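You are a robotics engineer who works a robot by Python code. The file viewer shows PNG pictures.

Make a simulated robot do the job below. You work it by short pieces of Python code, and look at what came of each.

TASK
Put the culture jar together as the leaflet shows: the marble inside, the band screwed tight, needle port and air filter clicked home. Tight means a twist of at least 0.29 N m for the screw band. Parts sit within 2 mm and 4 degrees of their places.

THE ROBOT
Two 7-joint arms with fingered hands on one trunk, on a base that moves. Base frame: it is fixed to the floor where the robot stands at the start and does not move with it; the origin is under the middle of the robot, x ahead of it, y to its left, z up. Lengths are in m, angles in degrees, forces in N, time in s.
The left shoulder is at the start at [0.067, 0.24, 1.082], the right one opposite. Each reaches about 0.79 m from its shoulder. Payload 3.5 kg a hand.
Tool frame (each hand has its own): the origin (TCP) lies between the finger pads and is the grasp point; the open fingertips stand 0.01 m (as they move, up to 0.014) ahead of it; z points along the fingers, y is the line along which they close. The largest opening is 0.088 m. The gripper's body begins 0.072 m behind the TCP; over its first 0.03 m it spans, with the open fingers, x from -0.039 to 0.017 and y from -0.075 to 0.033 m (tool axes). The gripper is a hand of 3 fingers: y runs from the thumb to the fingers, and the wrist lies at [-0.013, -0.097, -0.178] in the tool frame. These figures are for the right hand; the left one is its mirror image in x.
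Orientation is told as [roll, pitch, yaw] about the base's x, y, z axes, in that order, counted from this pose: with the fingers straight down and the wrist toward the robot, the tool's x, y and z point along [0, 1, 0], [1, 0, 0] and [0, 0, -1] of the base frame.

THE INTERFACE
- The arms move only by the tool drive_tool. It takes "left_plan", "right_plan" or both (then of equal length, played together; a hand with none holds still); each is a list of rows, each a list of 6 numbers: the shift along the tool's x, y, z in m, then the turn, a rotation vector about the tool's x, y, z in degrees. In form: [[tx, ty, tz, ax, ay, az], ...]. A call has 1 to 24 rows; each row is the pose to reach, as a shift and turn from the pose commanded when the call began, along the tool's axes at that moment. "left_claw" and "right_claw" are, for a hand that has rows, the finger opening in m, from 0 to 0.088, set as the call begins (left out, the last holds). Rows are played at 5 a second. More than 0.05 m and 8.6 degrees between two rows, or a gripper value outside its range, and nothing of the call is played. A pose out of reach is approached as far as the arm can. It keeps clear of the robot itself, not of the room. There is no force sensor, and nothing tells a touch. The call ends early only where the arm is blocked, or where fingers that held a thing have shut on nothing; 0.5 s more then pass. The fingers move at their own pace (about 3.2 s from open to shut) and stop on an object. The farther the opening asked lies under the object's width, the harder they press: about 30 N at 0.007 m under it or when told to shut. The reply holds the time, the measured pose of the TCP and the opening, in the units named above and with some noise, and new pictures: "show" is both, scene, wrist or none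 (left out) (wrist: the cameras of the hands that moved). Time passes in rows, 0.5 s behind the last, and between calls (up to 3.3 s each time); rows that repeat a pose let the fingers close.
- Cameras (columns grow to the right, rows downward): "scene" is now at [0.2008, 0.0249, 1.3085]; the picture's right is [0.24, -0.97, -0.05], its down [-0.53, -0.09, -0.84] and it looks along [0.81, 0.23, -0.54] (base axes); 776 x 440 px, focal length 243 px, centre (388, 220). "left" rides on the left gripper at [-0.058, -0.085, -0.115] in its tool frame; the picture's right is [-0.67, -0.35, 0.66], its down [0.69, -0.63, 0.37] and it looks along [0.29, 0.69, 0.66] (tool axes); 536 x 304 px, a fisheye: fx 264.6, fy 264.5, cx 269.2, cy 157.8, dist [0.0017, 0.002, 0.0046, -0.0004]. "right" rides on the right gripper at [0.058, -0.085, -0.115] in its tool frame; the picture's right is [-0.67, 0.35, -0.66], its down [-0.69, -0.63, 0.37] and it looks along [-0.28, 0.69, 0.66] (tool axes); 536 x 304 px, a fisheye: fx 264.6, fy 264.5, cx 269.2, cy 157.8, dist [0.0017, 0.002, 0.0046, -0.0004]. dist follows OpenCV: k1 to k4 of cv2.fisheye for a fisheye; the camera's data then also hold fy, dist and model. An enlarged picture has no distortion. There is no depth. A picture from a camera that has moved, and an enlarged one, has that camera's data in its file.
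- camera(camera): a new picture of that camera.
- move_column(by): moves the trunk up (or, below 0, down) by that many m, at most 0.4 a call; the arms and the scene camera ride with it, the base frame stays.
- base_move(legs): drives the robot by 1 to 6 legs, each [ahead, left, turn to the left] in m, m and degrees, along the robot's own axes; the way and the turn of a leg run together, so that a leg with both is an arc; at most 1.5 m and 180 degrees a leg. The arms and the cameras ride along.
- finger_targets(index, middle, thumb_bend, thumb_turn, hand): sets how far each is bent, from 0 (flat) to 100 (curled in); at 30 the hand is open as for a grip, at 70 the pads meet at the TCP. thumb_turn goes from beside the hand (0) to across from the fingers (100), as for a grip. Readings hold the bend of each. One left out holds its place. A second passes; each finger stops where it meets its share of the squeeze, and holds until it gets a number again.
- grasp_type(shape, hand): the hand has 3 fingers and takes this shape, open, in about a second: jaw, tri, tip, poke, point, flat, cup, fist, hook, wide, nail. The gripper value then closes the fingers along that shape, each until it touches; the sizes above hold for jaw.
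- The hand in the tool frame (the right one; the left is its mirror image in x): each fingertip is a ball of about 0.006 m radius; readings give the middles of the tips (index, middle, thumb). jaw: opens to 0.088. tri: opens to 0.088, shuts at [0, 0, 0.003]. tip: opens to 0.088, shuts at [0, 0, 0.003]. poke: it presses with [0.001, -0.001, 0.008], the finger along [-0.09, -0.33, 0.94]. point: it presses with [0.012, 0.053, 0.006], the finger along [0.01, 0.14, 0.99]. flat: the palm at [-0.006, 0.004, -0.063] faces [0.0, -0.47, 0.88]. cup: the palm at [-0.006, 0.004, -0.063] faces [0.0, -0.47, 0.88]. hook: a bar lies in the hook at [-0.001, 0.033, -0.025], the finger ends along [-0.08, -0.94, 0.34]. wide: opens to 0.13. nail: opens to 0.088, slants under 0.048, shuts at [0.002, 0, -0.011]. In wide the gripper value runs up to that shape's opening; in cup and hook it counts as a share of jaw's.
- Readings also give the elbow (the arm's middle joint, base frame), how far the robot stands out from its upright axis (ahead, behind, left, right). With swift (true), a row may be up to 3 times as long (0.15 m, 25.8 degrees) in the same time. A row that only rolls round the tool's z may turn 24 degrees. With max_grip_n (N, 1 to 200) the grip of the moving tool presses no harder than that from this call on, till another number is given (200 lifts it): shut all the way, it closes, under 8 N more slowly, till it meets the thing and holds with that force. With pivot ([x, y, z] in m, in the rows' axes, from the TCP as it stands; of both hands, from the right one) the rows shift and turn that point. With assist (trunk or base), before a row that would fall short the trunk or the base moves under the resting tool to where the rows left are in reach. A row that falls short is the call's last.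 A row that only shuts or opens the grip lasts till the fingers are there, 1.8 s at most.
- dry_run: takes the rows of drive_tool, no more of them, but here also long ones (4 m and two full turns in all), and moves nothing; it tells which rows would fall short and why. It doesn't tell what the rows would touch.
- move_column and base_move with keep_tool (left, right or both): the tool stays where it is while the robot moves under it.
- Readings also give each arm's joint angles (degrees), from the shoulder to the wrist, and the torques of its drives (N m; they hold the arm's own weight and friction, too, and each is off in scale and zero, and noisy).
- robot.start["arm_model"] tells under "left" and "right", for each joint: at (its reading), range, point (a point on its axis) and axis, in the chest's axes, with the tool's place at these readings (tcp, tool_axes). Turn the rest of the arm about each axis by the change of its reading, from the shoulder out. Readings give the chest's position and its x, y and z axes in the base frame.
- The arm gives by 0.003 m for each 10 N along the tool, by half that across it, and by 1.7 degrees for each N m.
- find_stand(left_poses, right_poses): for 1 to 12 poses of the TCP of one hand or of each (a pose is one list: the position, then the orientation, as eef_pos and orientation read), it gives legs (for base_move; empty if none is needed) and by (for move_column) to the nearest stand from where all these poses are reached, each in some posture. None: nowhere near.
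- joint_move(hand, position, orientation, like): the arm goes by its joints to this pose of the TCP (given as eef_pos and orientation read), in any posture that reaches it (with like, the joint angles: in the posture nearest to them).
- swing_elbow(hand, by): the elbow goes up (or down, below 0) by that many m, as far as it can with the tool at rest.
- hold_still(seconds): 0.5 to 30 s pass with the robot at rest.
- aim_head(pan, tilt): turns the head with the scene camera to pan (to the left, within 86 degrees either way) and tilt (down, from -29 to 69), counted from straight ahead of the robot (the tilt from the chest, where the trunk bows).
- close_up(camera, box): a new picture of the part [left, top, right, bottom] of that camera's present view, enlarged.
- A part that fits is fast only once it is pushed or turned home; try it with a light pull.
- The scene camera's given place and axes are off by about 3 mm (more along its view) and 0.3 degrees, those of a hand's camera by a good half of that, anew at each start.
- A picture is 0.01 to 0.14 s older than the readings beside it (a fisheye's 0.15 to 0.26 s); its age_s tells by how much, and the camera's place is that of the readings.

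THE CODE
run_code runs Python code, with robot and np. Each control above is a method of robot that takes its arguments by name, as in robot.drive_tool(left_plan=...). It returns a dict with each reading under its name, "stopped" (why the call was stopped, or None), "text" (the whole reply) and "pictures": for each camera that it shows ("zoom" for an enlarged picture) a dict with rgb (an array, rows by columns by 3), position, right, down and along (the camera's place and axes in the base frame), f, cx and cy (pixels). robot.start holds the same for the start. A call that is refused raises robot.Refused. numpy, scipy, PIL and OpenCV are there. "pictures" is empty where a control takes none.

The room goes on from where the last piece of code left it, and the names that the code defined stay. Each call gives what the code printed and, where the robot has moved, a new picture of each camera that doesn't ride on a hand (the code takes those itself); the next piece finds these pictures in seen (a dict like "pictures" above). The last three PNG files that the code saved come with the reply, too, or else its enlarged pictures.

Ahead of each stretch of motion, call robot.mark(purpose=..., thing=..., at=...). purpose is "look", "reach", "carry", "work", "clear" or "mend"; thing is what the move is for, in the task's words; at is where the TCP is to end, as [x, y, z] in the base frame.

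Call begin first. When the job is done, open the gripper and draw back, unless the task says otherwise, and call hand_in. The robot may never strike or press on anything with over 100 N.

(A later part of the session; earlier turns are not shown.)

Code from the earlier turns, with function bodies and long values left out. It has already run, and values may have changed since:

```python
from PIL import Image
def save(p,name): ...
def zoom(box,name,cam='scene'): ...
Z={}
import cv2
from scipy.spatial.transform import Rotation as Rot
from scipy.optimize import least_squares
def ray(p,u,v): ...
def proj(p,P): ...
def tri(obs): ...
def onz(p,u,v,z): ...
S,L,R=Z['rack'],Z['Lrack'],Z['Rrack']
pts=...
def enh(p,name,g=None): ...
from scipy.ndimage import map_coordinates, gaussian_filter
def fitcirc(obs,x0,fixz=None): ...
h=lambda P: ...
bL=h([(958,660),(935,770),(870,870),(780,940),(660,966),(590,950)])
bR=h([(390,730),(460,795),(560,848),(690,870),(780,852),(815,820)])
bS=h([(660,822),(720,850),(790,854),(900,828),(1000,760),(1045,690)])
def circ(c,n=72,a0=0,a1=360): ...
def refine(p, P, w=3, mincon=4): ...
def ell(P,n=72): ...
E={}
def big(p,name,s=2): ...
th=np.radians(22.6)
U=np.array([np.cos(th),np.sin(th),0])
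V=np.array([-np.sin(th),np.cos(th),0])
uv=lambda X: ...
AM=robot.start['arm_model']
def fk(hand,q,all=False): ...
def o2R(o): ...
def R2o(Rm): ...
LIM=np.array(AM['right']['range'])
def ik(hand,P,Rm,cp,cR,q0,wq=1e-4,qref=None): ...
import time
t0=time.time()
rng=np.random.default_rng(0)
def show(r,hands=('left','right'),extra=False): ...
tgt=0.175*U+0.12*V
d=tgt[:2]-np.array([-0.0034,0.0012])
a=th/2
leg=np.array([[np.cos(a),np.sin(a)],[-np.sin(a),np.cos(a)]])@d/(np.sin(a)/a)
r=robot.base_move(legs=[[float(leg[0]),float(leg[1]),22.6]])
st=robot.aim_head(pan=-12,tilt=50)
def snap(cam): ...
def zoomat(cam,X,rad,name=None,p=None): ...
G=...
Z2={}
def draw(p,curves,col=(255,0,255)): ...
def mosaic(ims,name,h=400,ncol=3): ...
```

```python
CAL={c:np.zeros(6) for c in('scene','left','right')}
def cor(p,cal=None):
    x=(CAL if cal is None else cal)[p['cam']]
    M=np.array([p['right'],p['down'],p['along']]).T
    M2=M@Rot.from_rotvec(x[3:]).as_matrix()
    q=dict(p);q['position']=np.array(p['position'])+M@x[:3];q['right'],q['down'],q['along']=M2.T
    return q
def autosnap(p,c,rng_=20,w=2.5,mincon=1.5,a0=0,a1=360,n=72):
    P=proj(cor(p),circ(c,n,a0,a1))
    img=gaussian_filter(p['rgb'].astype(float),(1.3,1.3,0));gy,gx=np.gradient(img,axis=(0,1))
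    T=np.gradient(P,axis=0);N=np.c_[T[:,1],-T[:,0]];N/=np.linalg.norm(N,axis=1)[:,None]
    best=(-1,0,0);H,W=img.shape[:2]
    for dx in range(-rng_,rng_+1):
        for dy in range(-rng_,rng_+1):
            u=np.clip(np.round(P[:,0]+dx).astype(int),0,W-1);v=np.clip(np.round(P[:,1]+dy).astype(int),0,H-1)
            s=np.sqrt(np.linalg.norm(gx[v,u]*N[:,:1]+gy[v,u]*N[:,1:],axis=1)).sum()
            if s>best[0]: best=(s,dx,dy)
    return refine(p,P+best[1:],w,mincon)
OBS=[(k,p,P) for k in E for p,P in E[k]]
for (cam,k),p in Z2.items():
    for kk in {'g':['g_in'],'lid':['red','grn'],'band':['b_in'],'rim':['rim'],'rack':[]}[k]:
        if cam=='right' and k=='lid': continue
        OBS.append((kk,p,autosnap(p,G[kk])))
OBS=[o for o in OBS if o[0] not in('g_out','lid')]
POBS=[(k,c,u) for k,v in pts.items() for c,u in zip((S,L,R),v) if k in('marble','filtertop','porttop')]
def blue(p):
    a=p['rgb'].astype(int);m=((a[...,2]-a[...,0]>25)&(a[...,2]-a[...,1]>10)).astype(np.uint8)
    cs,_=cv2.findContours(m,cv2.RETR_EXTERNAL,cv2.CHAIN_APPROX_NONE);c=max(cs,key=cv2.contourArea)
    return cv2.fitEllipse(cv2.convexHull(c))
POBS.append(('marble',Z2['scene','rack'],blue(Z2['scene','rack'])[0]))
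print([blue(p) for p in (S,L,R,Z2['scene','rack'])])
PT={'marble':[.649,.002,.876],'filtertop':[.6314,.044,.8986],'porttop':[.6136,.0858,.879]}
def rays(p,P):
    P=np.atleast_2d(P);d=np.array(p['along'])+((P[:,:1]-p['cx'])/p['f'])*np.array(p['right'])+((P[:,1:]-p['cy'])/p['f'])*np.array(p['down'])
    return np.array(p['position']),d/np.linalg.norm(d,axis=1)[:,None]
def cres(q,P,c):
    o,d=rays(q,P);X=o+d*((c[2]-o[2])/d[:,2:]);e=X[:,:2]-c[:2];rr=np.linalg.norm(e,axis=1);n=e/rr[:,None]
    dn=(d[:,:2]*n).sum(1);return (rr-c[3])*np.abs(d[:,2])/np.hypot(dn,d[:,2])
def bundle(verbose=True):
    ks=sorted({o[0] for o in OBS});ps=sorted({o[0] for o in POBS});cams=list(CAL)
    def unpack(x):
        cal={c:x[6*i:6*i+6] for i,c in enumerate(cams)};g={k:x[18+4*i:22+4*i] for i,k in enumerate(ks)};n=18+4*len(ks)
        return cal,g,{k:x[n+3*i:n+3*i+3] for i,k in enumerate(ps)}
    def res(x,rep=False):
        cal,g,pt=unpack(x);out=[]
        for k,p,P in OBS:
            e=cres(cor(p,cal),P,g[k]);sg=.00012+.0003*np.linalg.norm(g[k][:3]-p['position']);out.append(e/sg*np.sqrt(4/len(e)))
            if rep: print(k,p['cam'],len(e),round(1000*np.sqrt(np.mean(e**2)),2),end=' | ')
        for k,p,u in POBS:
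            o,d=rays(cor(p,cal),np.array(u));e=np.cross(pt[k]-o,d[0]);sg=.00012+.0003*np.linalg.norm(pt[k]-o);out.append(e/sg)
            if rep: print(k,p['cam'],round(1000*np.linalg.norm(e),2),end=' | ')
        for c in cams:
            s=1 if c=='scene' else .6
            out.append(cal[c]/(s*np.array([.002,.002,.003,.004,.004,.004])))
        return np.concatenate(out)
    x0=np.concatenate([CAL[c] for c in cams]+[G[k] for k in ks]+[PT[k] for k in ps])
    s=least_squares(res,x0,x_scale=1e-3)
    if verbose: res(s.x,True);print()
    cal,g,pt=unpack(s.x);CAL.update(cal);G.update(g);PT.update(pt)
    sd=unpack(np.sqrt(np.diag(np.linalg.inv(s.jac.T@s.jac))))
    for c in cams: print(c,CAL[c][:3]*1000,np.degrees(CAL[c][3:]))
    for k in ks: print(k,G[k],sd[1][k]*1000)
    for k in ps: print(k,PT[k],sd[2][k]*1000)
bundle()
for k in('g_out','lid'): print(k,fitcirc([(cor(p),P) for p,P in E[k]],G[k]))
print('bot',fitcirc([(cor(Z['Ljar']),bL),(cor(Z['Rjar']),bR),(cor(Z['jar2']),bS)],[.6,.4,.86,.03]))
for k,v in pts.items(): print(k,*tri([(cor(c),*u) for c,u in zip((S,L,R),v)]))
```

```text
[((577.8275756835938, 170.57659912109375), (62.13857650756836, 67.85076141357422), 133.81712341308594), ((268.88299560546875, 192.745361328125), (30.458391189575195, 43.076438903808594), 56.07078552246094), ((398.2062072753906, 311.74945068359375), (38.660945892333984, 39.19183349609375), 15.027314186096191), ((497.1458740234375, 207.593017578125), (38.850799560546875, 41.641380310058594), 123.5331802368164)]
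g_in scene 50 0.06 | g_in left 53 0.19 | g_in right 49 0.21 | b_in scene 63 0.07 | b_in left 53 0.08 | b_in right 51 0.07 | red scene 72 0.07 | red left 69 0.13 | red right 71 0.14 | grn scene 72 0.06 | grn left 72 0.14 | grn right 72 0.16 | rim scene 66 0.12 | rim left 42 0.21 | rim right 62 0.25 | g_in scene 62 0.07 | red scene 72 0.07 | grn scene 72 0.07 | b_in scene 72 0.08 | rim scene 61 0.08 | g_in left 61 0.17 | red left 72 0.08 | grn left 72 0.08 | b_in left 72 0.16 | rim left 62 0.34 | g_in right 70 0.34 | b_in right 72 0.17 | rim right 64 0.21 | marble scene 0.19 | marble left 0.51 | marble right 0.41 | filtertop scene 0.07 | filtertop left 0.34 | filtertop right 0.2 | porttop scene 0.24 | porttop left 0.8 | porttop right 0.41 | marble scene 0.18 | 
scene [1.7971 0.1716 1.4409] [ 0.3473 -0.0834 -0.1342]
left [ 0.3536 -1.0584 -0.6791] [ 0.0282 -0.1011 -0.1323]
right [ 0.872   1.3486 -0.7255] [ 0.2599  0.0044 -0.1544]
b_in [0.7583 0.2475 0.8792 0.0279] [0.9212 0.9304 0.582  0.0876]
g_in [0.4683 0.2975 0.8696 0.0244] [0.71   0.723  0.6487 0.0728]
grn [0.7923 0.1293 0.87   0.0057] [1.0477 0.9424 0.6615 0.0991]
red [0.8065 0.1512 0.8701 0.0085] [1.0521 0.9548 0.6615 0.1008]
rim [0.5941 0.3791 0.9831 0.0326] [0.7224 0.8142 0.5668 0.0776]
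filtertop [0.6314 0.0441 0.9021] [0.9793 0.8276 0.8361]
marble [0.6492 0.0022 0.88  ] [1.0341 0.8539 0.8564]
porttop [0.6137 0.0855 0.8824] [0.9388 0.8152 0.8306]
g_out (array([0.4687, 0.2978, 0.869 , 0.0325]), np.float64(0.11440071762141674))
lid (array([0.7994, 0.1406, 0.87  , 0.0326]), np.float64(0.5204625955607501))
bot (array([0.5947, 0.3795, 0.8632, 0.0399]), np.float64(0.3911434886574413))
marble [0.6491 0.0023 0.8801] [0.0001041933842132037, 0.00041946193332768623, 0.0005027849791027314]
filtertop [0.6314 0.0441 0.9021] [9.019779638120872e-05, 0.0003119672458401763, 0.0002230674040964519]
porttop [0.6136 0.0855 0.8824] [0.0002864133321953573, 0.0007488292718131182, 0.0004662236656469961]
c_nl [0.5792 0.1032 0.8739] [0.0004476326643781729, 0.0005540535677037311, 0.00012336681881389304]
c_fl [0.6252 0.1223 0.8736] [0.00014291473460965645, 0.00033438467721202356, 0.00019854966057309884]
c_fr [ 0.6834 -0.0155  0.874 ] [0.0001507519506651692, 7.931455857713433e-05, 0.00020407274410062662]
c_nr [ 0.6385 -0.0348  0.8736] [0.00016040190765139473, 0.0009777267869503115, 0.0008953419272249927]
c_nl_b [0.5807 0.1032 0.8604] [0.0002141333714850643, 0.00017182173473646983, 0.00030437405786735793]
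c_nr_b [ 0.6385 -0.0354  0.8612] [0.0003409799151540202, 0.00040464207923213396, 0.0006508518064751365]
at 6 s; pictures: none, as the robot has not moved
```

```python
def chest(r): return np.array(r['chest position']),np.array(r['chest axes']).T
cp,cR=chest(st)
def Ryaw(y): return o2R([0,0,y])
qR,e,el=ik('right',[.649,.002,.96],Ryaw(40),cp,cR,np.array([35,25,-15,85,50,-70,40.]));print(qR.round(0),e,el)
def sim(hand,q0,q1):
    for s in np.linspace(0,1,11):
        P,T,ps,ax=fk(hand,np.array(q0)*(1-s)+s*q1,True)
        print('  ',round(s,1),'tcp',uv(cR@P+cp).round(2),'wr',uv(cR@ps[5]+cp).round(2),'el',uv(cR@ps[3]+cp).round(2))
sim('right',st['right_joint angles'],qR)
def Rside(az,tilt):
    a=np.radians(az);t=np.radians(tilt)
    z=np.array([np.cos(a)*np.cos(t),np.sin(a)*np.cos(t),-np.sin(t)]);y=np.array([-np.sin(a),np.cos(a),0]);return np.c_[np.cross(y,z),y,z]
J=np.array([.5941,.3791])
for az in (-90,-75):
  RL=Rside(22.6+az,15)
  for q0 in ([20,15,0,70,0,0,0],[20,15,0,70,60,30,-60],[20,15,0,70,-60,-30,60],[20,15,0,70,-60,30,60],[20,15,0,70,60,-30,-60]):
    q,e,el=ik('left',np.r_[J,.92],RL,cp,cR,np.array(q0,float));
    q2,e2,el2=ik('left',np.r_[J,.92]-.1*RL[:,2],RL,cp,cR,q)
    print(az,q.round(0),round(e,3),uv(el).round(2),'|',q2.round(0),round(e2,3),uv(el2).round(2))
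```

```text
[  4.  52.   1. 112.  77. -82.  25.] 2.1022885844111992e-05 [ 0.3578 -0.2374  1.0756]
   0.0 tcp [0.58 0.13 1.36] wr [0.48 0.12 1.54] el [ 0.4  -0.16  1.52]
   0.1 tcp [0.55 0.19 1.33] wr [0.52 0.1  1.5 ] el [ 0.44 -0.18  1.48]
   0.2 tcp [0.52 0.23 1.34] wr [0.55 0.08 1.47] el [ 0.47 -0.2   1.42]
   0.3 tcp [0.53 0.24 1.39] wr [0.57 0.05 1.43] el [ 0.49 -0.22  1.36]
   0.4 tcp [0.59 0.21 1.44] wr [0.59 0.01 1.39] el [ 0.49 -0.24  1.3 ]
   0.5 tcp [0.68 0.14 1.44] wr [ 0.61 -0.03  1.35] el [ 0.48 -0.27  1.24]
   0.6 tcp [0.76 0.04 1.38] wr [ 0.61 -0.08  1.3 ] el [ 0.45 -0.29  1.19]
   0.7 tcp [ 0.79 -0.06  1.27] wr [ 0.6  -0.13  1.25] el [ 0.41 -0.31  1.14]
   0.8 tcp [ 0.77 -0.14  1.15] wr [ 0.59 -0.19  1.21] el [ 0.36 -0.33  1.11]
   0.9 tcp [ 0.7  -0.21  1.04] wr [ 0.55 -0.24  1.17] el [ 0.3  -0.35  1.08]
   1.0 tcp [ 0.6  -0.25  0.96] wr [ 0.51 -0.29  1.14] el [ 0.24 -0.36  1.08]
-90 [ 20.   6. -14.  74.  92. -42.  18.] 0.0 [0.32 0.38 0.98] | [ 18.  17.  -9.  81. 102. -51.  22.] 0.0 [0.31 0.44 0.99]
-90 [ 25.  19. -32.  75. 105. -26.  14.] 0.0 [0.35 0.43 1.  ] | [ 21.  29. -25.  81. 115. -35.  15.] 0.0 [0.33 0.49 1.02]
-90 [ 21.   8. -17.  74.  93. -40.  18.] 0.0 [0.33 0.39 0.99] | [ 18.  19. -11.  81. 103. -48.  21.] 0.0 [0.32 0.45 0.99]
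-90 [ 37.  31. -57.  75. -10.   9. 133.] 0.0 [0.39 0.47 1.05] | [ 36.  46. -57.  82. -10.  17. 135.] 0.0 [0.38 0.54 1.09]
-90 [ 20.   2.  -8.  74.  88. -48.  18.] 0.0 [0.32 0.36 0.98] | [ 17.  13.  -3.  81.  98. -57.  23.] 0.0 [0.31 0.42 0.98]
-75 [ 14.   5. -19.  83.  60. -23.  40.] 0.0 [0.29 0.37 0.97] | [  7.  18. -16.  97.  71. -29.  43.] 0.0 [0.26 0.44 0.98]
-75 [ 12.  -6.  -7.  83.  65. -35.  27.] 0.0 [0.27 0.32 0.97] | [  5.   5.  -3.  97.  73. -44.  35.] 0.0 [0.24 0.38 0.96]
-75 [ 22.  21. -40.  84.   7. -10. 108.] 0.0 [0.33 0.44 1.  ] | [ 18.  39. -40.  97.  13.  -8. 112.] 0.0 [0.3  0.53 1.03]
-75 [ 23.  21. -40.  84.   7. -10. 108.] 0.0 [0.33 0.44 1.  ] | [ 18.  39. -40.  97.  13.  -8. 112.] 0.0 [0.3  0.53 1.03]
-75 [ 11. -14.   3.  83.  65. -43.  20.] 0.0 [0.27 0.28 0.98] | [  6.  -5.   6.  97.  73. -54.  30.] 0.0 [0.24 0.34 0.96]
at 6 s; pictures: none, as the robot has not moved
```

```python
P=0.53*U-0.255*V+np.array([0,0,.98])
qR,e,el=ik('right',P,Ryaw(40),cp,cR,np.array([15,55,-15,115,75,-75,25.]));print(qR.round(0),e,el)
mx=0
for s in np.linspace(0,1,41):
    p,T=fk('right',np.array(st['right_joint angles'])*(1-s)+s*qR)
    for o in ([0,.062,.01],[0,-.057,.01],[.08,-.085,-.115]):
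        X=uv(cR@(p+T@o)+cp);mx=max(mx,X[0])
print('max u',mx)
if mx<0.81:
    robot.mark(purpose='reach',thing='marble',at=[0.649,0.002,0.887])
    st=robot.joint_move(hand='right',position=P.tolist(),orientation=[0,0,40],like=qR.tolist());show(st,['right'],True)
    p=snap('right');big(p,'z1.png')
    zr=zoomat('right',[.631,.044,.885],.065,'z2.png',p)
```

```text
[-12.  61.   9. 126.  80. -75.  28.] 1.582592294117544e-05 [ 0.3066 -0.2907  1.1183]
max u 0.7621731229102093
t 10.9 stopped None
right [0.5873, -0.0312, 0.9809] [-0.2, -0.1, 39.8] w 0.0879 bend [30.0, 30.0, 30.0, 97.0]
   q [-13.0, 63.4, 7.7, 126.2, 79.1, -72.5, 29.3] tau [3.27, 9.27, 6.33, 1.61, 0.08, 0.28, -0.02] el [0.3091, -0.2948, 1.1289]
   tips [[0.0036, 0.0488, 0.0015], [-0.0091, 0.0496, 0.0036], [0.0003, -0.0494, 0.0012]]
trunk travel left (down, up) [-0.337, 0.118]
robot x, y, heading [0.1205, 0.1769, 22.8]
stands out [0.418, 0.264, 0.595, 0.587]
chest position [0.1019, 0.1696, 1.2626]
chest axes [[0.9221, 0.3851, -0.0388], [-0.3854, 0.9228, 0.0], [0.0358, 0.015, 0.9992]]
head pan, tilt [-12.0, 50.0]
at 11 s; pictures: scene, z1.png, z2.png
```

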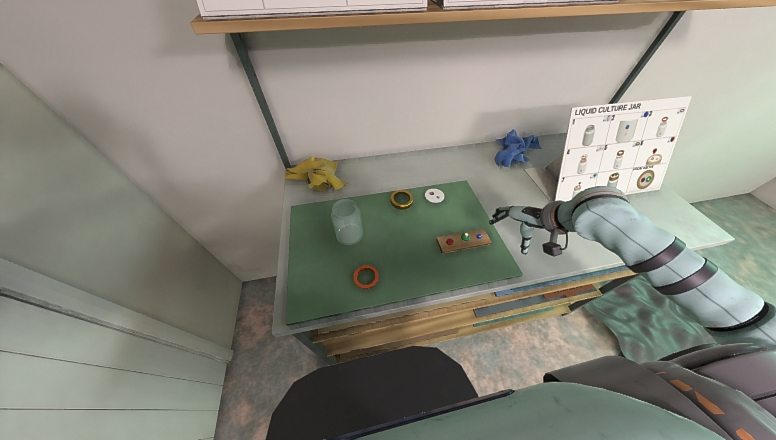

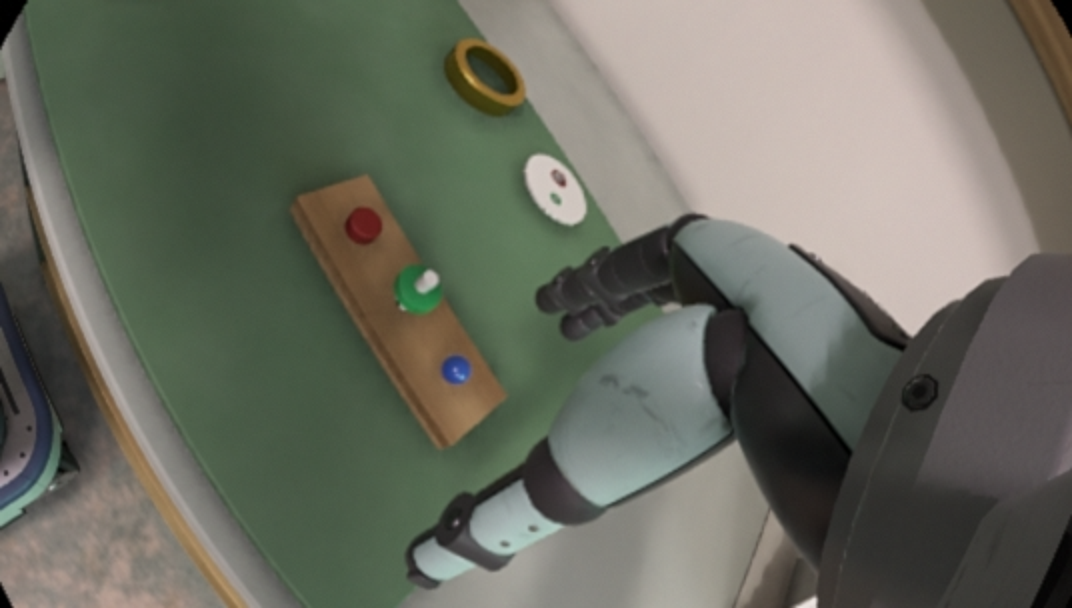

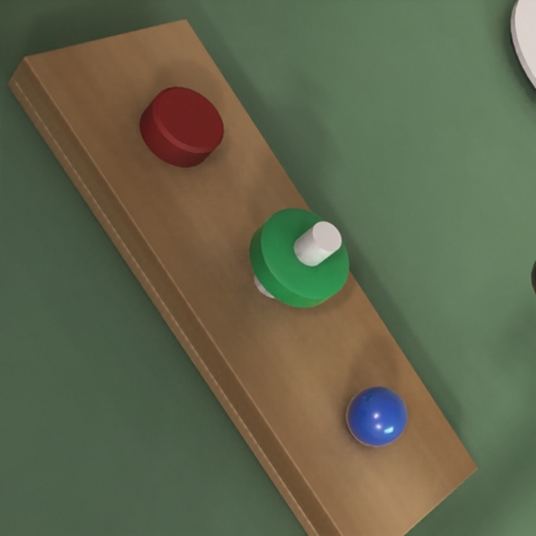

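```python
POBS=POBS[:-1]
zm=zoomat('right',PT['marble'],.014,p=p);zf=zoomat('right',[.6314,.0441,.889],.02,p=p);zp=zoomat('right',[.6137,.0855,.879],.016,p=p)
zl=zoomat('right',G['lid'],.04,p=p);zb=zoomat('right',G['b_in'],.045,p=p)
POBS+=[('marble',zr,(377.5,416)),('filtertop',zr,(326,236.5)),('porttop',zr,(188,117))]
OBS+=[('red',zl,autosnap(zl,G['red'])),('grn',zl,autosnap(zl,G['grn'])),('b_in',zb,autosnap(zb,G['b_in']))]
bundle()
f=PT['filtertop'];q=PT['porttop'];m=PT['marble'];b=G['b_in'];l=(G['red']+G['grn'])/2
def sph(p,X,rad):
    d=X-p['position'];d/=np.linalg.norm(d);a=np.cross(d,p['down']);a/=np.linalg.norm(a);b=np.cross(d,a)
    return np.array([X+rad*(a*np.cos(t)+b*np.sin(t)) for t in np.linspace(0,2*np.pi,36,endpoint=False)])
mosaic([draw(cor(zm),[sph(zm,m,.008)]),
 draw(cor(zf),[circ([*f,.004],18),circ([f[0],f[1],f[2]-.011,.0125],36),circ([f[0],f[1],f[2]-.018,.0125],36),circ([f[0],f[1],f[2]-.028,.0055],18)]),
 draw(cor(zp),[circ([*q,.0085],36),circ([q[0],q[1],q[2]-.009,.0095],36)]),
 draw(cor(zl),[circ([*l[:3],.0325],36),circ([l[0],l[1],l[2]-.003,.0325],36)]),
 draw(cor(zb),[circ(b,36),circ([b[0],b[1],b[2]-.018,.0375],36)])],'z1.png',h=536)
```

```text
g_in scene 50 0.06 | g_in left 53 0.17 | g_in right 49 0.23 | b_in scene 63 0.19 | b_in left 53 0.08 | b_in right 51 0.09 | red scene 72 0.14 | red left 69 0.12 | red right 71 0.13 | grn scene 72 0.13 | grn left 72 0.14 | grn right 72 0.14 | rim scene 66 0.13 | rim left 42 0.2 | rim right 62 0.27 | g_in scene 62 0.23 | red scene 72 0.08 | grn scene 72 0.09 | b_in scene 72 0.08 | rim scene 61 0.22 | g_in left 61 0.14 | red left 72 0.08 | grn left 72 0.08 | b_in left 72 0.16 | rim left 62 0.33 | g_in right 70 0.35 | b_in right 72 0.3 | rim right 64 0.25 | red right 72 0.07 | grn right 72 0.07 | b_in right 72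 0.08 | marble scene 0.16 | marble left 0.44 | marble right 0.41 | filtertop scene 0.15 | filtertop left 0.22 | filtertop right 0.24 | porttop scene 0.23 | porttop left 0.8 | porttop right 0.47 | marble right 0.03 | filtertop right 0.11 | porttop right 0.12 | 
scene [0.7015 1.2872 1.6138] [ 0.3368 -0.1119 -0.1225]
left [ 0.9949  0.0953 -0.7008] [-0.0161 -0.1278 -0.1326]
right [-0.3564  2.1782 -0.6516] [ 0.3287 -0.0803 -0.1417]
b_in [0.7563 0.2487 0.879  0.0279] [0.4007 0.53   0.5634 0.078 ]
g_in [0.4669 0.2984 0.8693 0.0244] [0.3855 0.369  0.6322 0.0709]
grn [0.7905 0.1306 0.8697 0.0057] [0.51   0.5407 0.602  0.0853]
red [0.8046 0.1525 0.8697 0.0085] [0.5074 0.5524 0.6014 0.0874]
rim [0.5925 0.3798 0.9827 0.0325] [0.3882 0.4246 0.5608 0.075 ]
filtertop [0.6299 0.0454 0.9016] [0.4953 0.4535 0.6702]
marble [0.6476 0.0037 0.8797] [0.5614 0.4484 0.7445]
porttop [0.6117 0.0869 0.8826] [0.4367 0.4529 0.6502]
at 11 s; pictures: z1.png
```

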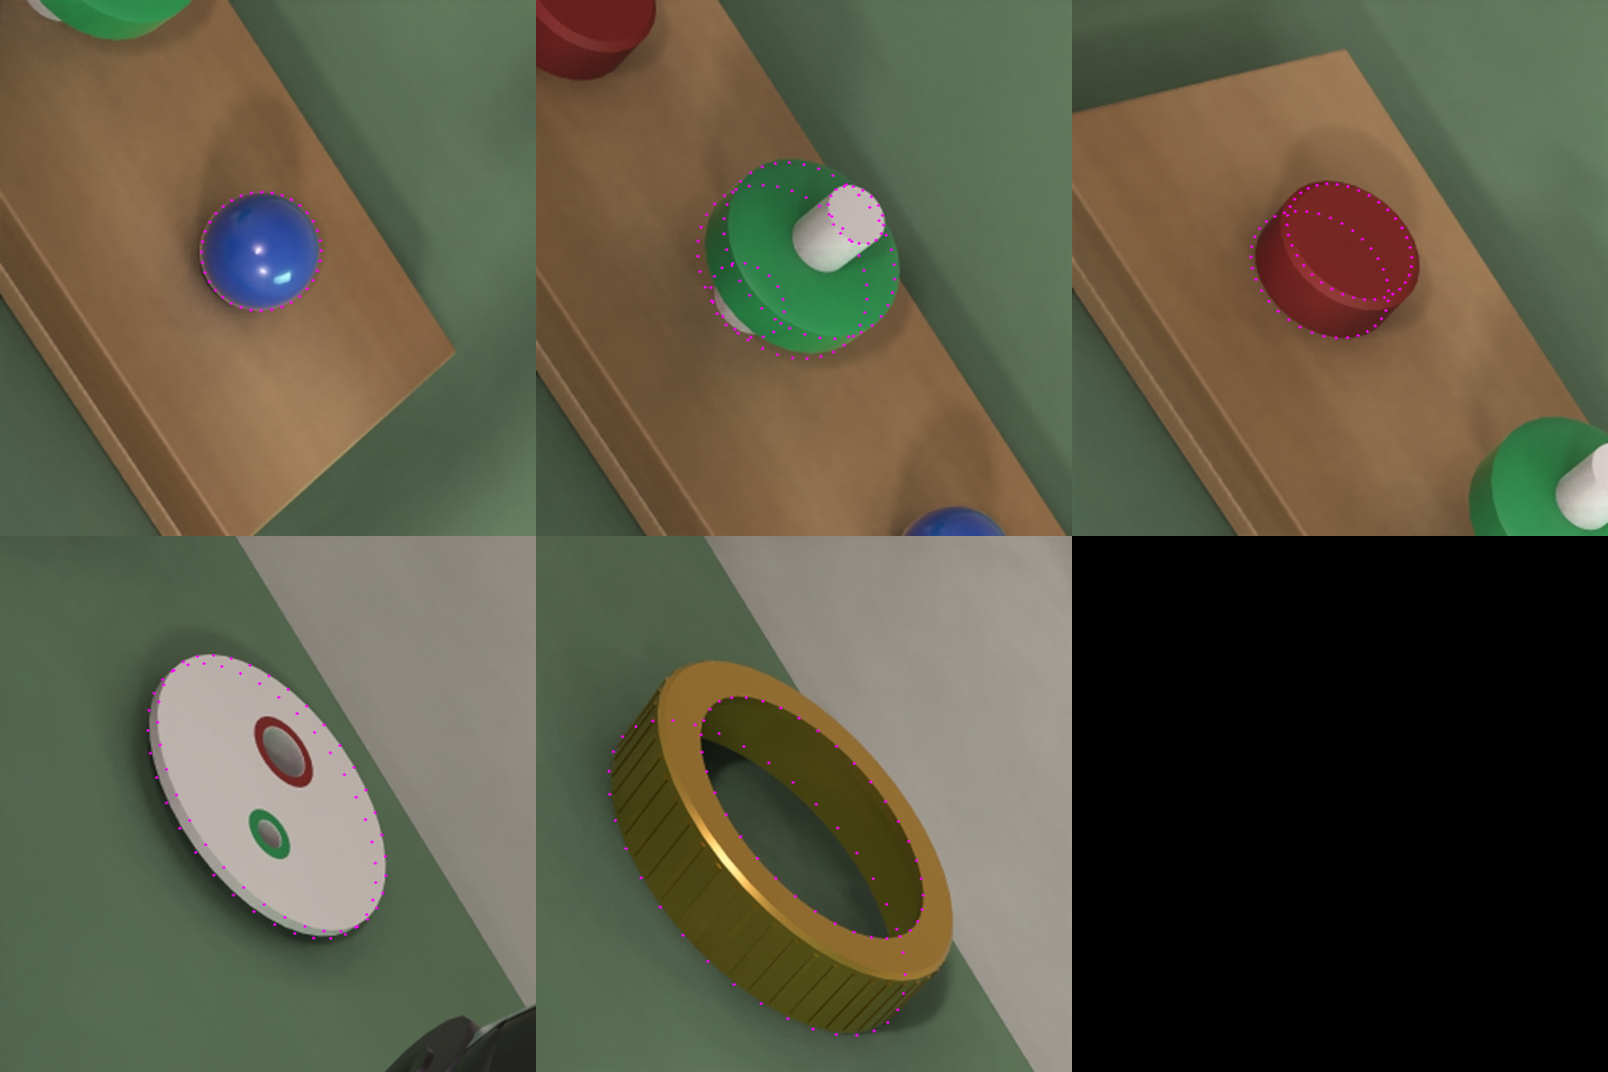

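```python
J=G['rim'][:2].copy()
cp,cR=chest(st)
RL=Rside(22.6-95,15)
PL=np.r_[J,.922]-.11*RL[:,2]+np.array([0,0,.015])
qL,e,el=ik('left',PL,RL,cp,cR,np.array([22,25,-18,78,115,-48,15.]));print(qL.round(0),e,uv(el),R2o(RL),PL)
sim('left',st['left_joint angles'],qL)
zoomat('scene',np.array(st['right_eef_pos'])+[0,0,.04],.1,'z1.png')
```

```text
[ 24.  27. -18.  77. 117. -50.  18.] 2.349482952389169e-06 [0.3417 0.4747 1.0218] [-75.    0.   17.6] [0.5603 0.4811 0.9655]
   0.0 tcp [0.48 0.51 1.38] wr [0.38 0.52 1.56] el [0.21 0.64 1.36]
   0.1 tcp [0.5  0.53 1.35] wr [0.4  0.58 1.52] el [0.21 0.65 1.32]
   0.2 tcp [0.52 0.55 1.32] wr [0.42 0.63 1.47] el [0.21 0.66 1.28]
   0.3 tcp [0.55 0.56 1.27] wr [0.45 0.66 1.41] el [0.22 0.66 1.24]
   0.4 tcp [0.58 0.56 1.23] wr [0.47 0.68 1.34] el [0.23 0.65 1.19]
   0.5 tcp [0.61 0.54 1.17] wr [0.5  0.68 1.27] el [0.25 0.63 1.15]
   0.6 tcp [0.64 0.51 1.12] wr [0.53 0.66 1.2 ] el [0.26 0.61 1.12]
   0.7 tcp [0.67 0.46 1.07] wr [0.56 0.62 1.14] el [0.28 0.59 1.08]
   0.8 tcp [0.69 0.4  1.03] wr [0.59 0.57 1.08] el [0.3  0.55 1.06]
   0.9 tcp [0.7  0.32 0.99] wr [0.61 0.49 1.03] el [0.32 0.52 1.04]
   1.0 tcp [0.7  0.23 0.97] wr [0.62 0.41 1.  ] el [0.34 0.47 1.02]
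at 11 s; pictures: z1.png
```

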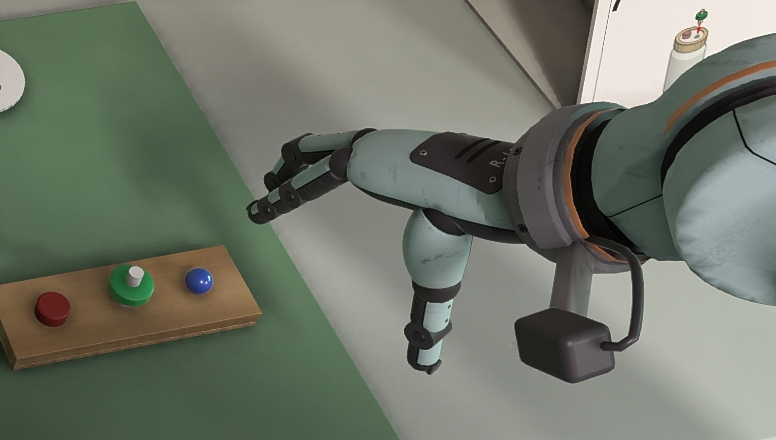

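```python
from scipy.spatial.transform import Slerp
CMD={'right':(P.copy(),Ryaw(40))}
robot.mark(purpose='reach',thing='jar',at=[float(J[0]),float(J[1]),0.922])
st=robot.joint_move(hand='left',position=PL.tolist(),orientation=R2o(RL).tolist(),like=qL.tolist());show(st,extra=True)
CMD['left']=(PL.copy(),RL.copy())
p=snap('left');big(p,'z1.png')
zj=zoomat('left',G['rim'],.045,p=p)
zj2=zoomat('left',[*J,.92],.08,p=p)
cs=[circ(G['rim'],36),circ([*J,.862,.0395],36)]
mosaic([draw(cor(zj),cs),draw(cor(zj2),cs)],'z2.png',h=700)
zoomat('scene',PL-.03*RL[:,2],.1,'z3.png');
```

```text
t 14.3 stopped None
left [0.5597, 0.4836, 0.9652] [-74.9, 0.3, 17.4] w 0.0877 bend [30.0, 30.0, 30.0, 97.0]
   q [23.5, 27.3, -17.3, 77.9, 116.0, -49.9, 19.1] tau [10.94, 4.46, 4.22, 3.89, 0.43, 0.13, -0.03] el [0.1285, 0.5728, 1.0181]
   tips [[-0.0048, 0.0488, 0.0015], [0.0083, 0.0497, 0.0036], [0.0003, -0.0499, 0.0009]]
right [0.5879, -0.0323, 0.9811] [-0.2, -0.1, 39.8] w 0.0879 bend [30.0, 30.0, 30.0, 97.0]
   q [-12.9, 63.4, 7.6, 126.1, 79.0, -72.4, 29.3] tau [2.98, 8.45, 6.32, 1.88, 0.05, 0.29, 0.05] el [0.3086, -0.2967, 1.1299]
   tips [[0.0036, 0.0488, 0.0015], [-0.0091, 0.0496, 0.0036], [0.0003, -0.0494, 0.0012]]
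trunk travel left (down, up) [-0.337, 0.118]
robot x, y, heading [0.1205, 0.1769, 22.8]
stands out [0.592, 0.264, 0.431, 0.587]
chest position [0.1029, 0.1697, 1.2615]
chest axes [[0.922, 0.3851, -0.0395], [-0.3854, 0.9228, 0.0006], [0.0366, 0.0147, 0.9992]]
head pan, tilt [-12.0, 50.0]
at 14 s; pictures: scene, z1.png, z2.png, z3.png
```

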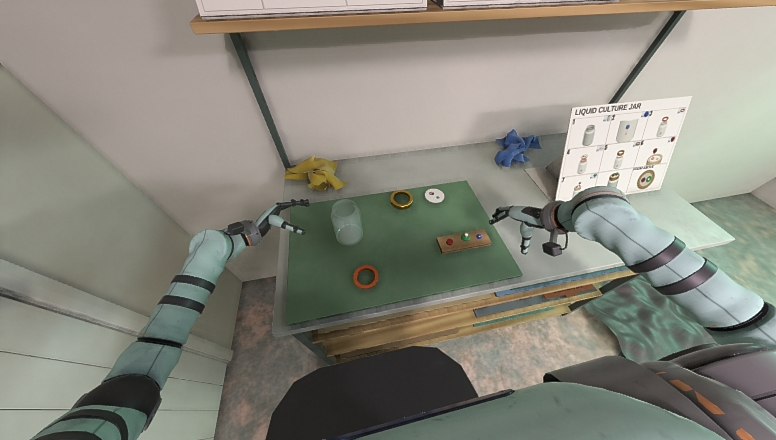

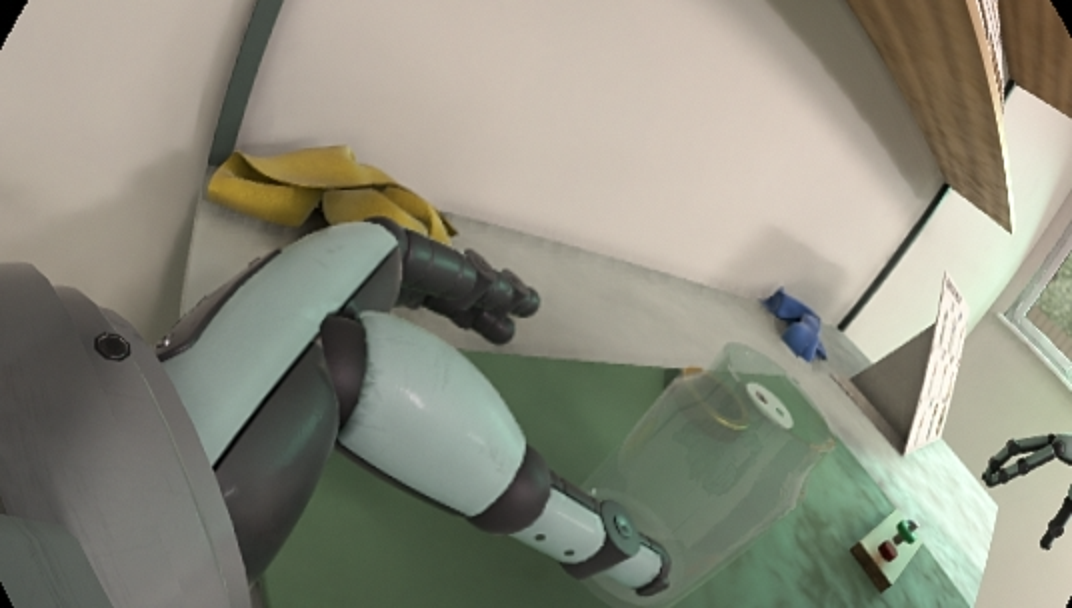

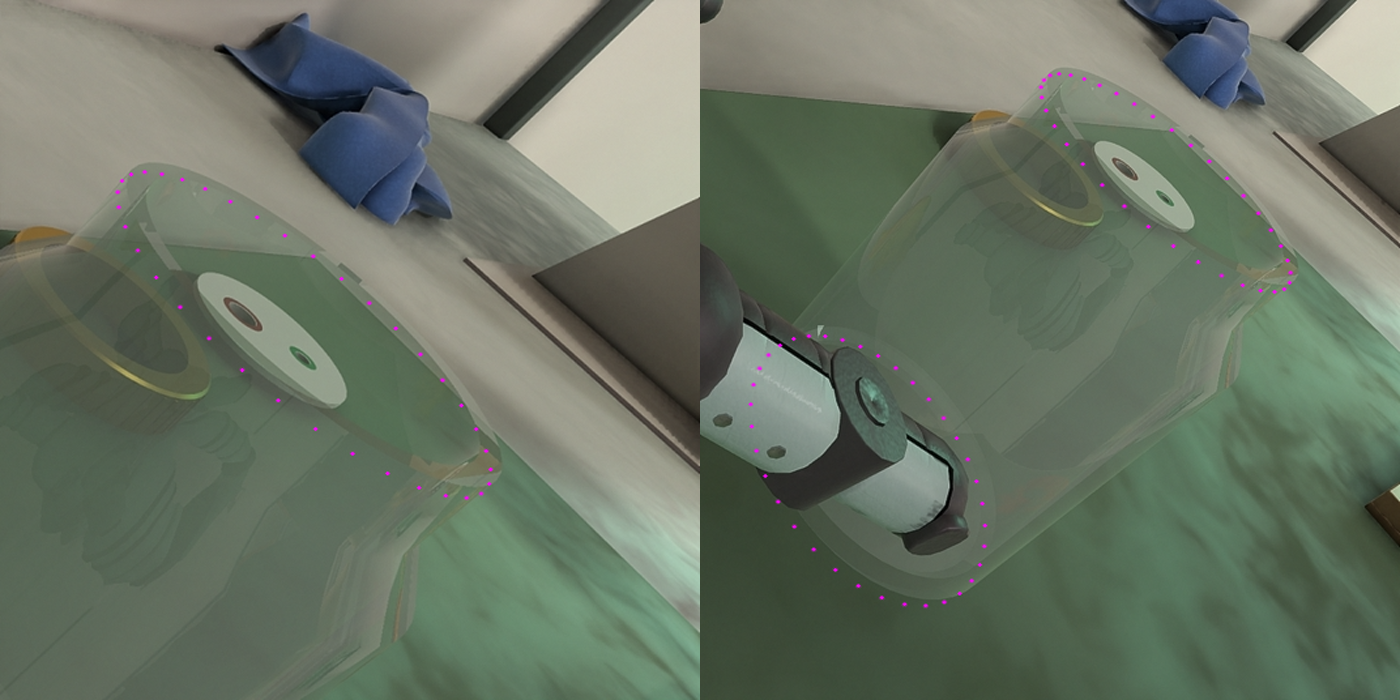

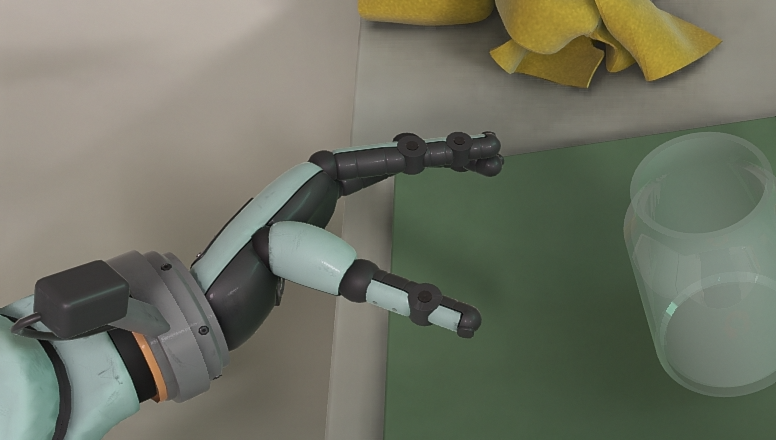

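```python
Pj=autosnap(zj,G['rim'],rng_=14,w=3,mincon=1.0)
a=zj['rgb'].copy()
for u,v in Pj: cv2.circle(a,(int(round(u)),int(round(v))),1,(255,0,255),-1)
OBS.append(('rim',zj,Pj));bundle(False)
mosaic([a,draw(cor(zj),[circ(G['rim'],36)])],'z3.png',h=700)
def meas(r,hand): return np.array(r[hand+'_eef_pos']),o2R(r[hand+'_orientation'])
def path(hand,wps,vmax=.04,wmax=7.5,n=None,blend=.03,hold=0):
    P0,R0_=CMD[hand];Ps=[P0]+[np.array(w[0],float) for w in wps];Rs=[R0_]+[w[1] for w in wps]
    seg=[max(np.linalg.norm(Ps[i+1]-Ps[i])/vmax,np.degrees(Rot.from_matrix(Rs[i].T@Rs[i+1]).magnitude())/wmax,1e-3) for i in range(len(wps))]
    T=np.r_[0,np.cumsum(seg)];Ps=np.array(Ps)
    ts=np.linspace(0,T[-1],400);X=np.array([np.interp(ts,T,Ps[:,k]) for k in range(3)]).T
    if len(wps)>1 and blend>0:
        k=int(min(190,max(1,blend/vmax/T[-1]*400)))
        Xp=np.vstack([2*X[0]-X[k:0:-1],X,2*X[-1]-X[-2:-k-2:-1]])
        X=np.array([np.convolve(Xp[:,j],np.ones(2*k+1)/(2*k+1),'valid') for j in range(3)]).T
    N=n or int(np.ceil(T[-1]+2.5));ta=min(2.5,N/2)
    def s(t):
        if t<ta: return t*t/(2*ta)/(N-ta)
        if t>N-ta: return 1-(N-t)**2/(2*ta)/(N-ta)
        return (t-ta/2)/(N-ta)
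    sl=Slerp(T,Rot.from_matrix(Rs));out=[]
    for i in range(1,N+1):
        t=min(T[-1],s(i)*T[-1]);out.append((np.array([np.interp(t,ts,X[:,j]) for j in range(3)]),sl(t).as_matrix()))
    return out+[out[-1]]*hold
def rows(hand,poses):
    P0,R0_=CMD[hand]
    return [np.r_[R0_.T@(p-P0),Rot.from_matrix(R0_.T@r).as_rotvec(degrees=True)].tolist() for p,r in poses]
LOG=[]
def play(right=None,left=None,rc=None,lc=None,quiet=False,**kw):
    global st
    a={};pl={h:p for h,p in(('right',right),('left',left)) if p}
    n=max(len(p) for p in pl.values())
    for h,p in pl.items(): a[h+'_plan']=rows(h,p+[p[-1]]*(n-len(p)))
    if rc is not None:a['right_claw']=rc
    if lc is not None:a['left_claw']=lc
    st=robot.drive_tool(**a,**kw)
    for h,p in pl.items(): CMD[h]=(p[-1][0].copy(),p[-1][1].copy())
    LOG.append(({h:CMD[h] for h in CMD},st))
    if not quiet:
        show(st,list(pl))
        for h in pl:
            m,Rm=meas(st,h);print('   err mm',(m-CMD[h][0])*1000,'deg',Rot.from_matrix(Rm@CMD[h][1].T).as_rotvec(degrees=True).round(2))
    if st['stopped']: print(st['text']);raise RuntimeError('stopped')
    return st
M=PT['marble'];Rm_=Ryaw(40)
g=M+Rm_@np.array([.001,0,0])
robot.mark(purpose='reach',thing='marble',at=[float(g[0]),float(g[1]),0.888])
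play(right=path('right',[([g[0],g[1],.935],Rm_),([g[0],g[1],.908],Rm_)],vmax=.02,blend=.02),rc=.032)
p=snap('right');z1=zoomat('right',M+[0,0,.012],.04,p=p);z2=zoomat('scene',M+[0,0,.012],.04);z3=zoomat('left',M+[0,0,.012],.05)
def tipsW(r,hand='right'):
    m,Rm=meas(r,hand);return m+np.array(r[hand+'_fingertips'])@Rm.T
mosaic([draw(cor(z),[sph(z,M,.008)]+[sph(z,t,.006) for t in tipsW(st)]) for z in(z1,z2,z3)],'z1.png',h=536)
print(tipsW(st))
```

```text
scene [ 0.2857 -0.1359  1.0259] [ 0.3238 -0.1238 -0.1188]
left [-0.2394  0.4127 -0.9891] [ 0.0277 -0.1316 -0.1634]
right [ 0.9059  1.4798 -1.3325] [ 0.3702 -0.1385 -0.1452]
b_in [0.7566 0.2493 0.8803 0.0279] [0.3856 0.4592 0.3499 0.0777]
g_in [0.4672 0.299  0.8705 0.0244] [0.3735 0.3035 0.4539 0.0702]
grn [0.7908 0.1313 0.871  0.0057] [0.4839 0.4799 0.4032 0.0852]
red [0.8049 0.1531 0.8711 0.0085] [0.4824 0.4891 0.401  0.0873]
rim [0.5927 0.3805 0.9842 0.0325] [0.3701 0.3455 0.2743 0.0707]
filtertop [0.6304 0.0459 0.9028] [0.4692 0.4141 0.5272]
marble [0.6481 0.0041 0.8808] [0.5317 0.4132 0.6165]
porttop [0.6121 0.0874 0.8838] [0.4171 0.4084 0.4978]
t 16.5 stopped None
right [0.6473, 0.0042, 0.9082] [0.0, 0.1, 39.8] w 0.0313 bend [55.0, 55.0, 56.0, 100.0]
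   q [2.6, 52.9, -7.3, 108.3, 69.8, -69.0, 21.9] tau [5.38, 8.5, 6.62, 3.06, 0.11, 0.24, 0.02] el [0.3531, -0.2435, 1.0774]
   tips [[0.0049, 0.0219, 0.0029], [-0.0089, 0.0222, 0.0041], [-0.0003, -0.0233, 0.0032]]
   err mm [-0.1778 -0.7079  0.2   ] deg [-0.06  0.08 -0.2 ]
[[ 0.661   0.022   0.9053]
 [ 0.67    0.0116  0.9041]
 [ 0.6296 -0.0109  0.905 ]]
at 17 s; pictures: scene, z3.png
```

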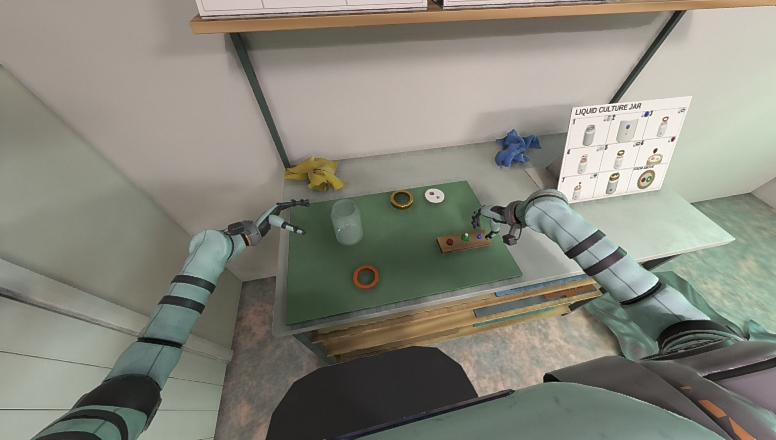

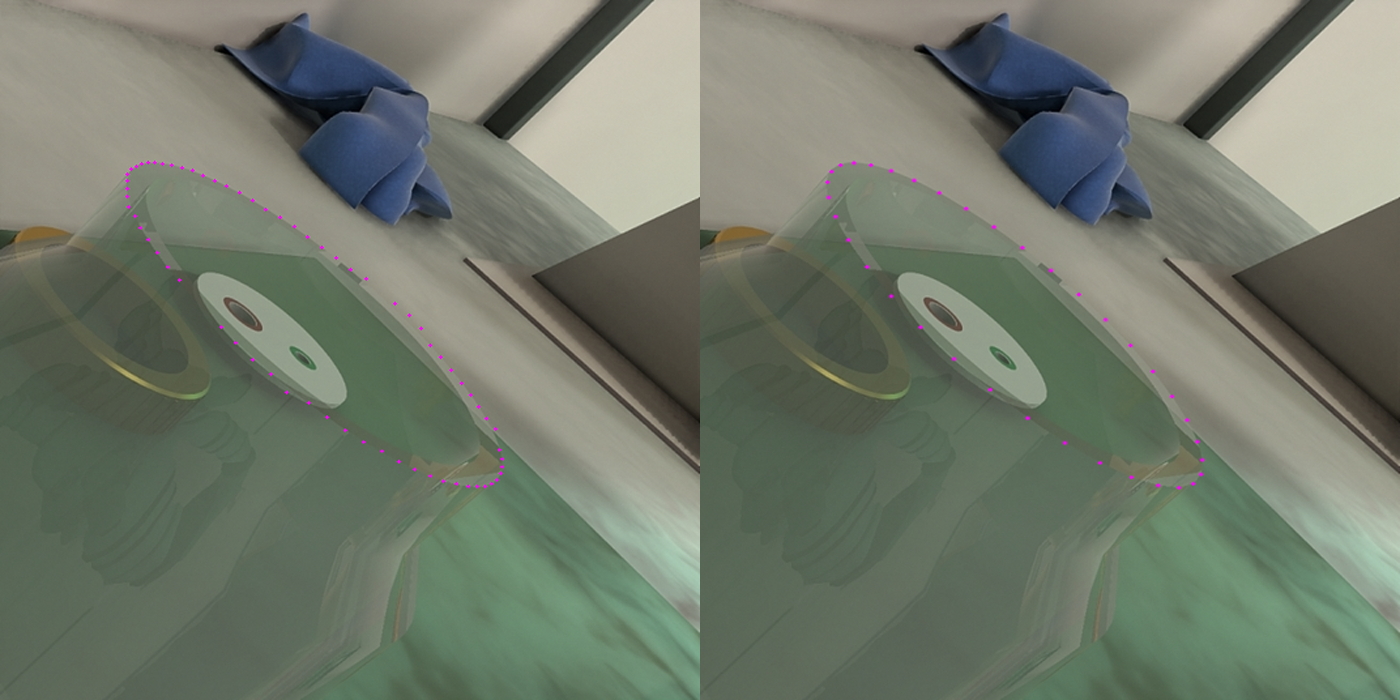

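View /workdir/runs/start0/z1.png

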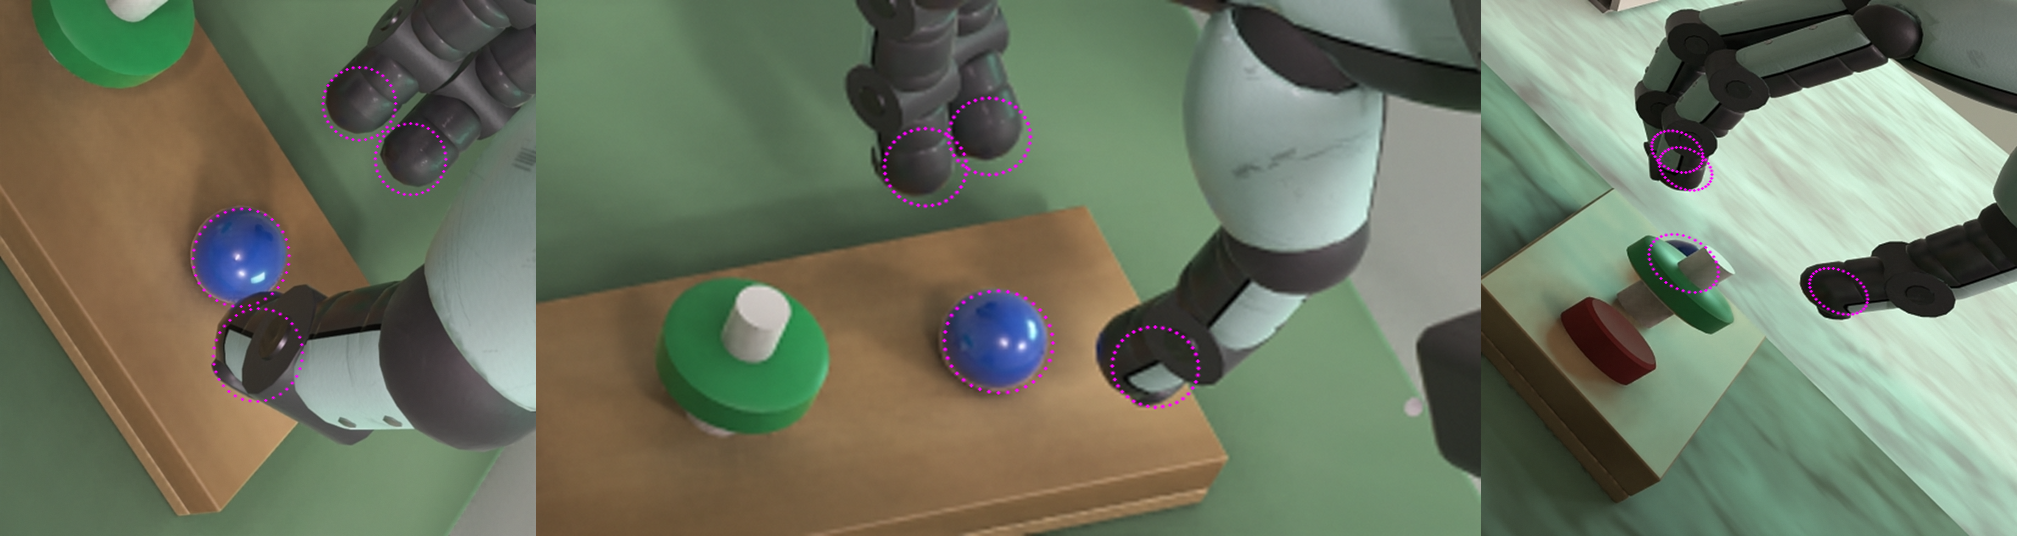

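```python
NIMG=[0]
def out(ims,h=536,ncol=3):
    NIMG[0]+=1;mosaic(ims,f'o{NIMG[0]:03d}.png',h=h,ncol=ncol)
g=M+Rm_@np.array([.0013,0,0])+[0.0001,.0005,0]
play(right=path('right',[([g[0],g[1],.8856],Rm_)],n=4))
play(right=[CMD['right']]*2,rc=0.0,max_grip_n=8)
def look3(X,rad,curves=lambda z:[],cams=('right','scene','left'),h=536):
    zs={}
    for c in cams:
        try: zs[c]=zoomat(c,X,rad)
        except Exception as e: print(c,e)
    out([draw(cor(z),curves(z)) for z in zs.values()],h=h);return zs
zs=look3(M+[0,0,.005],.03,cams=('right','scene'))
```

```text
t 17.7 stopped None
right [0.6482, 0.0051, 0.8858] [-0.1, 0.1, 39.8] w 0.0313 bend [55.0, 55.0, 56.0, 100.0]
   q [2.3, 50.8, -8.7, 105.6, 67.2, -66.0, 19.1] tau [5.31, 7.94, 6.36, 3.45, 0.01, 0.35, 0.05] el [0.3459, -0.2358, 1.0687]
   tips [[0.0049, 0.0219, 0.0029], [-0.0089, 0.0222, 0.0041], [-0.0003, -0.0233, 0.0032]]
   err mm [ 0.815  -0.5377  0.2   ] deg [-0.14  0.01 -0.2 ]
t 19.7 stopped None
right [0.648, 0.0052, 0.8861] [-0.1, 0.1, 39.8] w 0.0065 bend [67.0, 69.0, 64.0, 100.0]
   q [2.3, 50.8, -8.6, 105.6, 67.3, -66.1, 19.2] tau [5.57, 7.9, 6.05, 2.93, 0.04, 0.14, 0.04] el [0.3459, -0.2358, 1.0687]
   tips [[0.0042, 0.0075, 0.0041], [-0.0092, 0.0072, 0.0034], [0.0002, -0.0137, 0.0026]]
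   err mm [ 0.615  -0.4377  0.5   ] deg [-0.14  0.01 -0.2 ]
at 20 s; pictures: scene, o001.png
```

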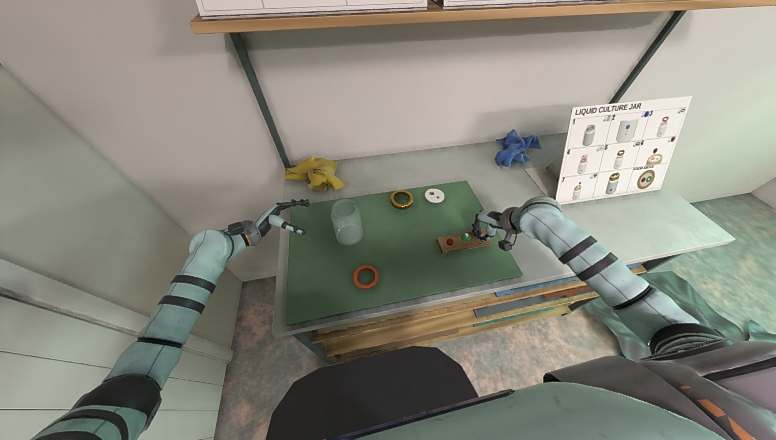

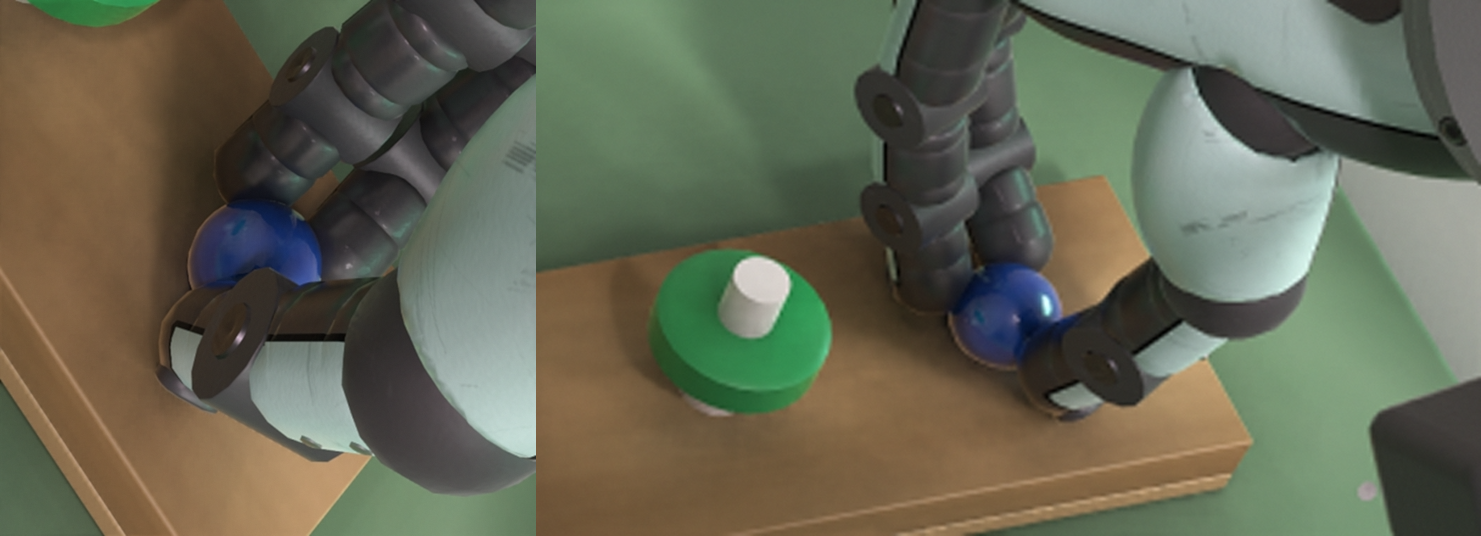

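```python
m,Rm=meas(st,'right');print(Rm.T@(M-m))
zs=look3(M+[0,0,.005],.025,lambda z:[sph(z,M,.008)]+[sph(z,t,.006) for t in tipsW(st)])
r=robot.camera(camera='right');show(r,['right'])
```

```text
[-0.0009 -0.0006  0.0053]
Traceback (most recent call last):
  File "code22", line 4, in <module>
    r=robot.camera(camera='right');show(r,['right'])
                                   ~~~~^^^^^^^^^^^^^
  File "code12", line 3, in show
    print('t',r['clock'],'stopped',r['stopped'])
              ~^^^^^^^^^
KeyError: 'clock'
at 20 s; pictures: none, as the robot has not moved
```

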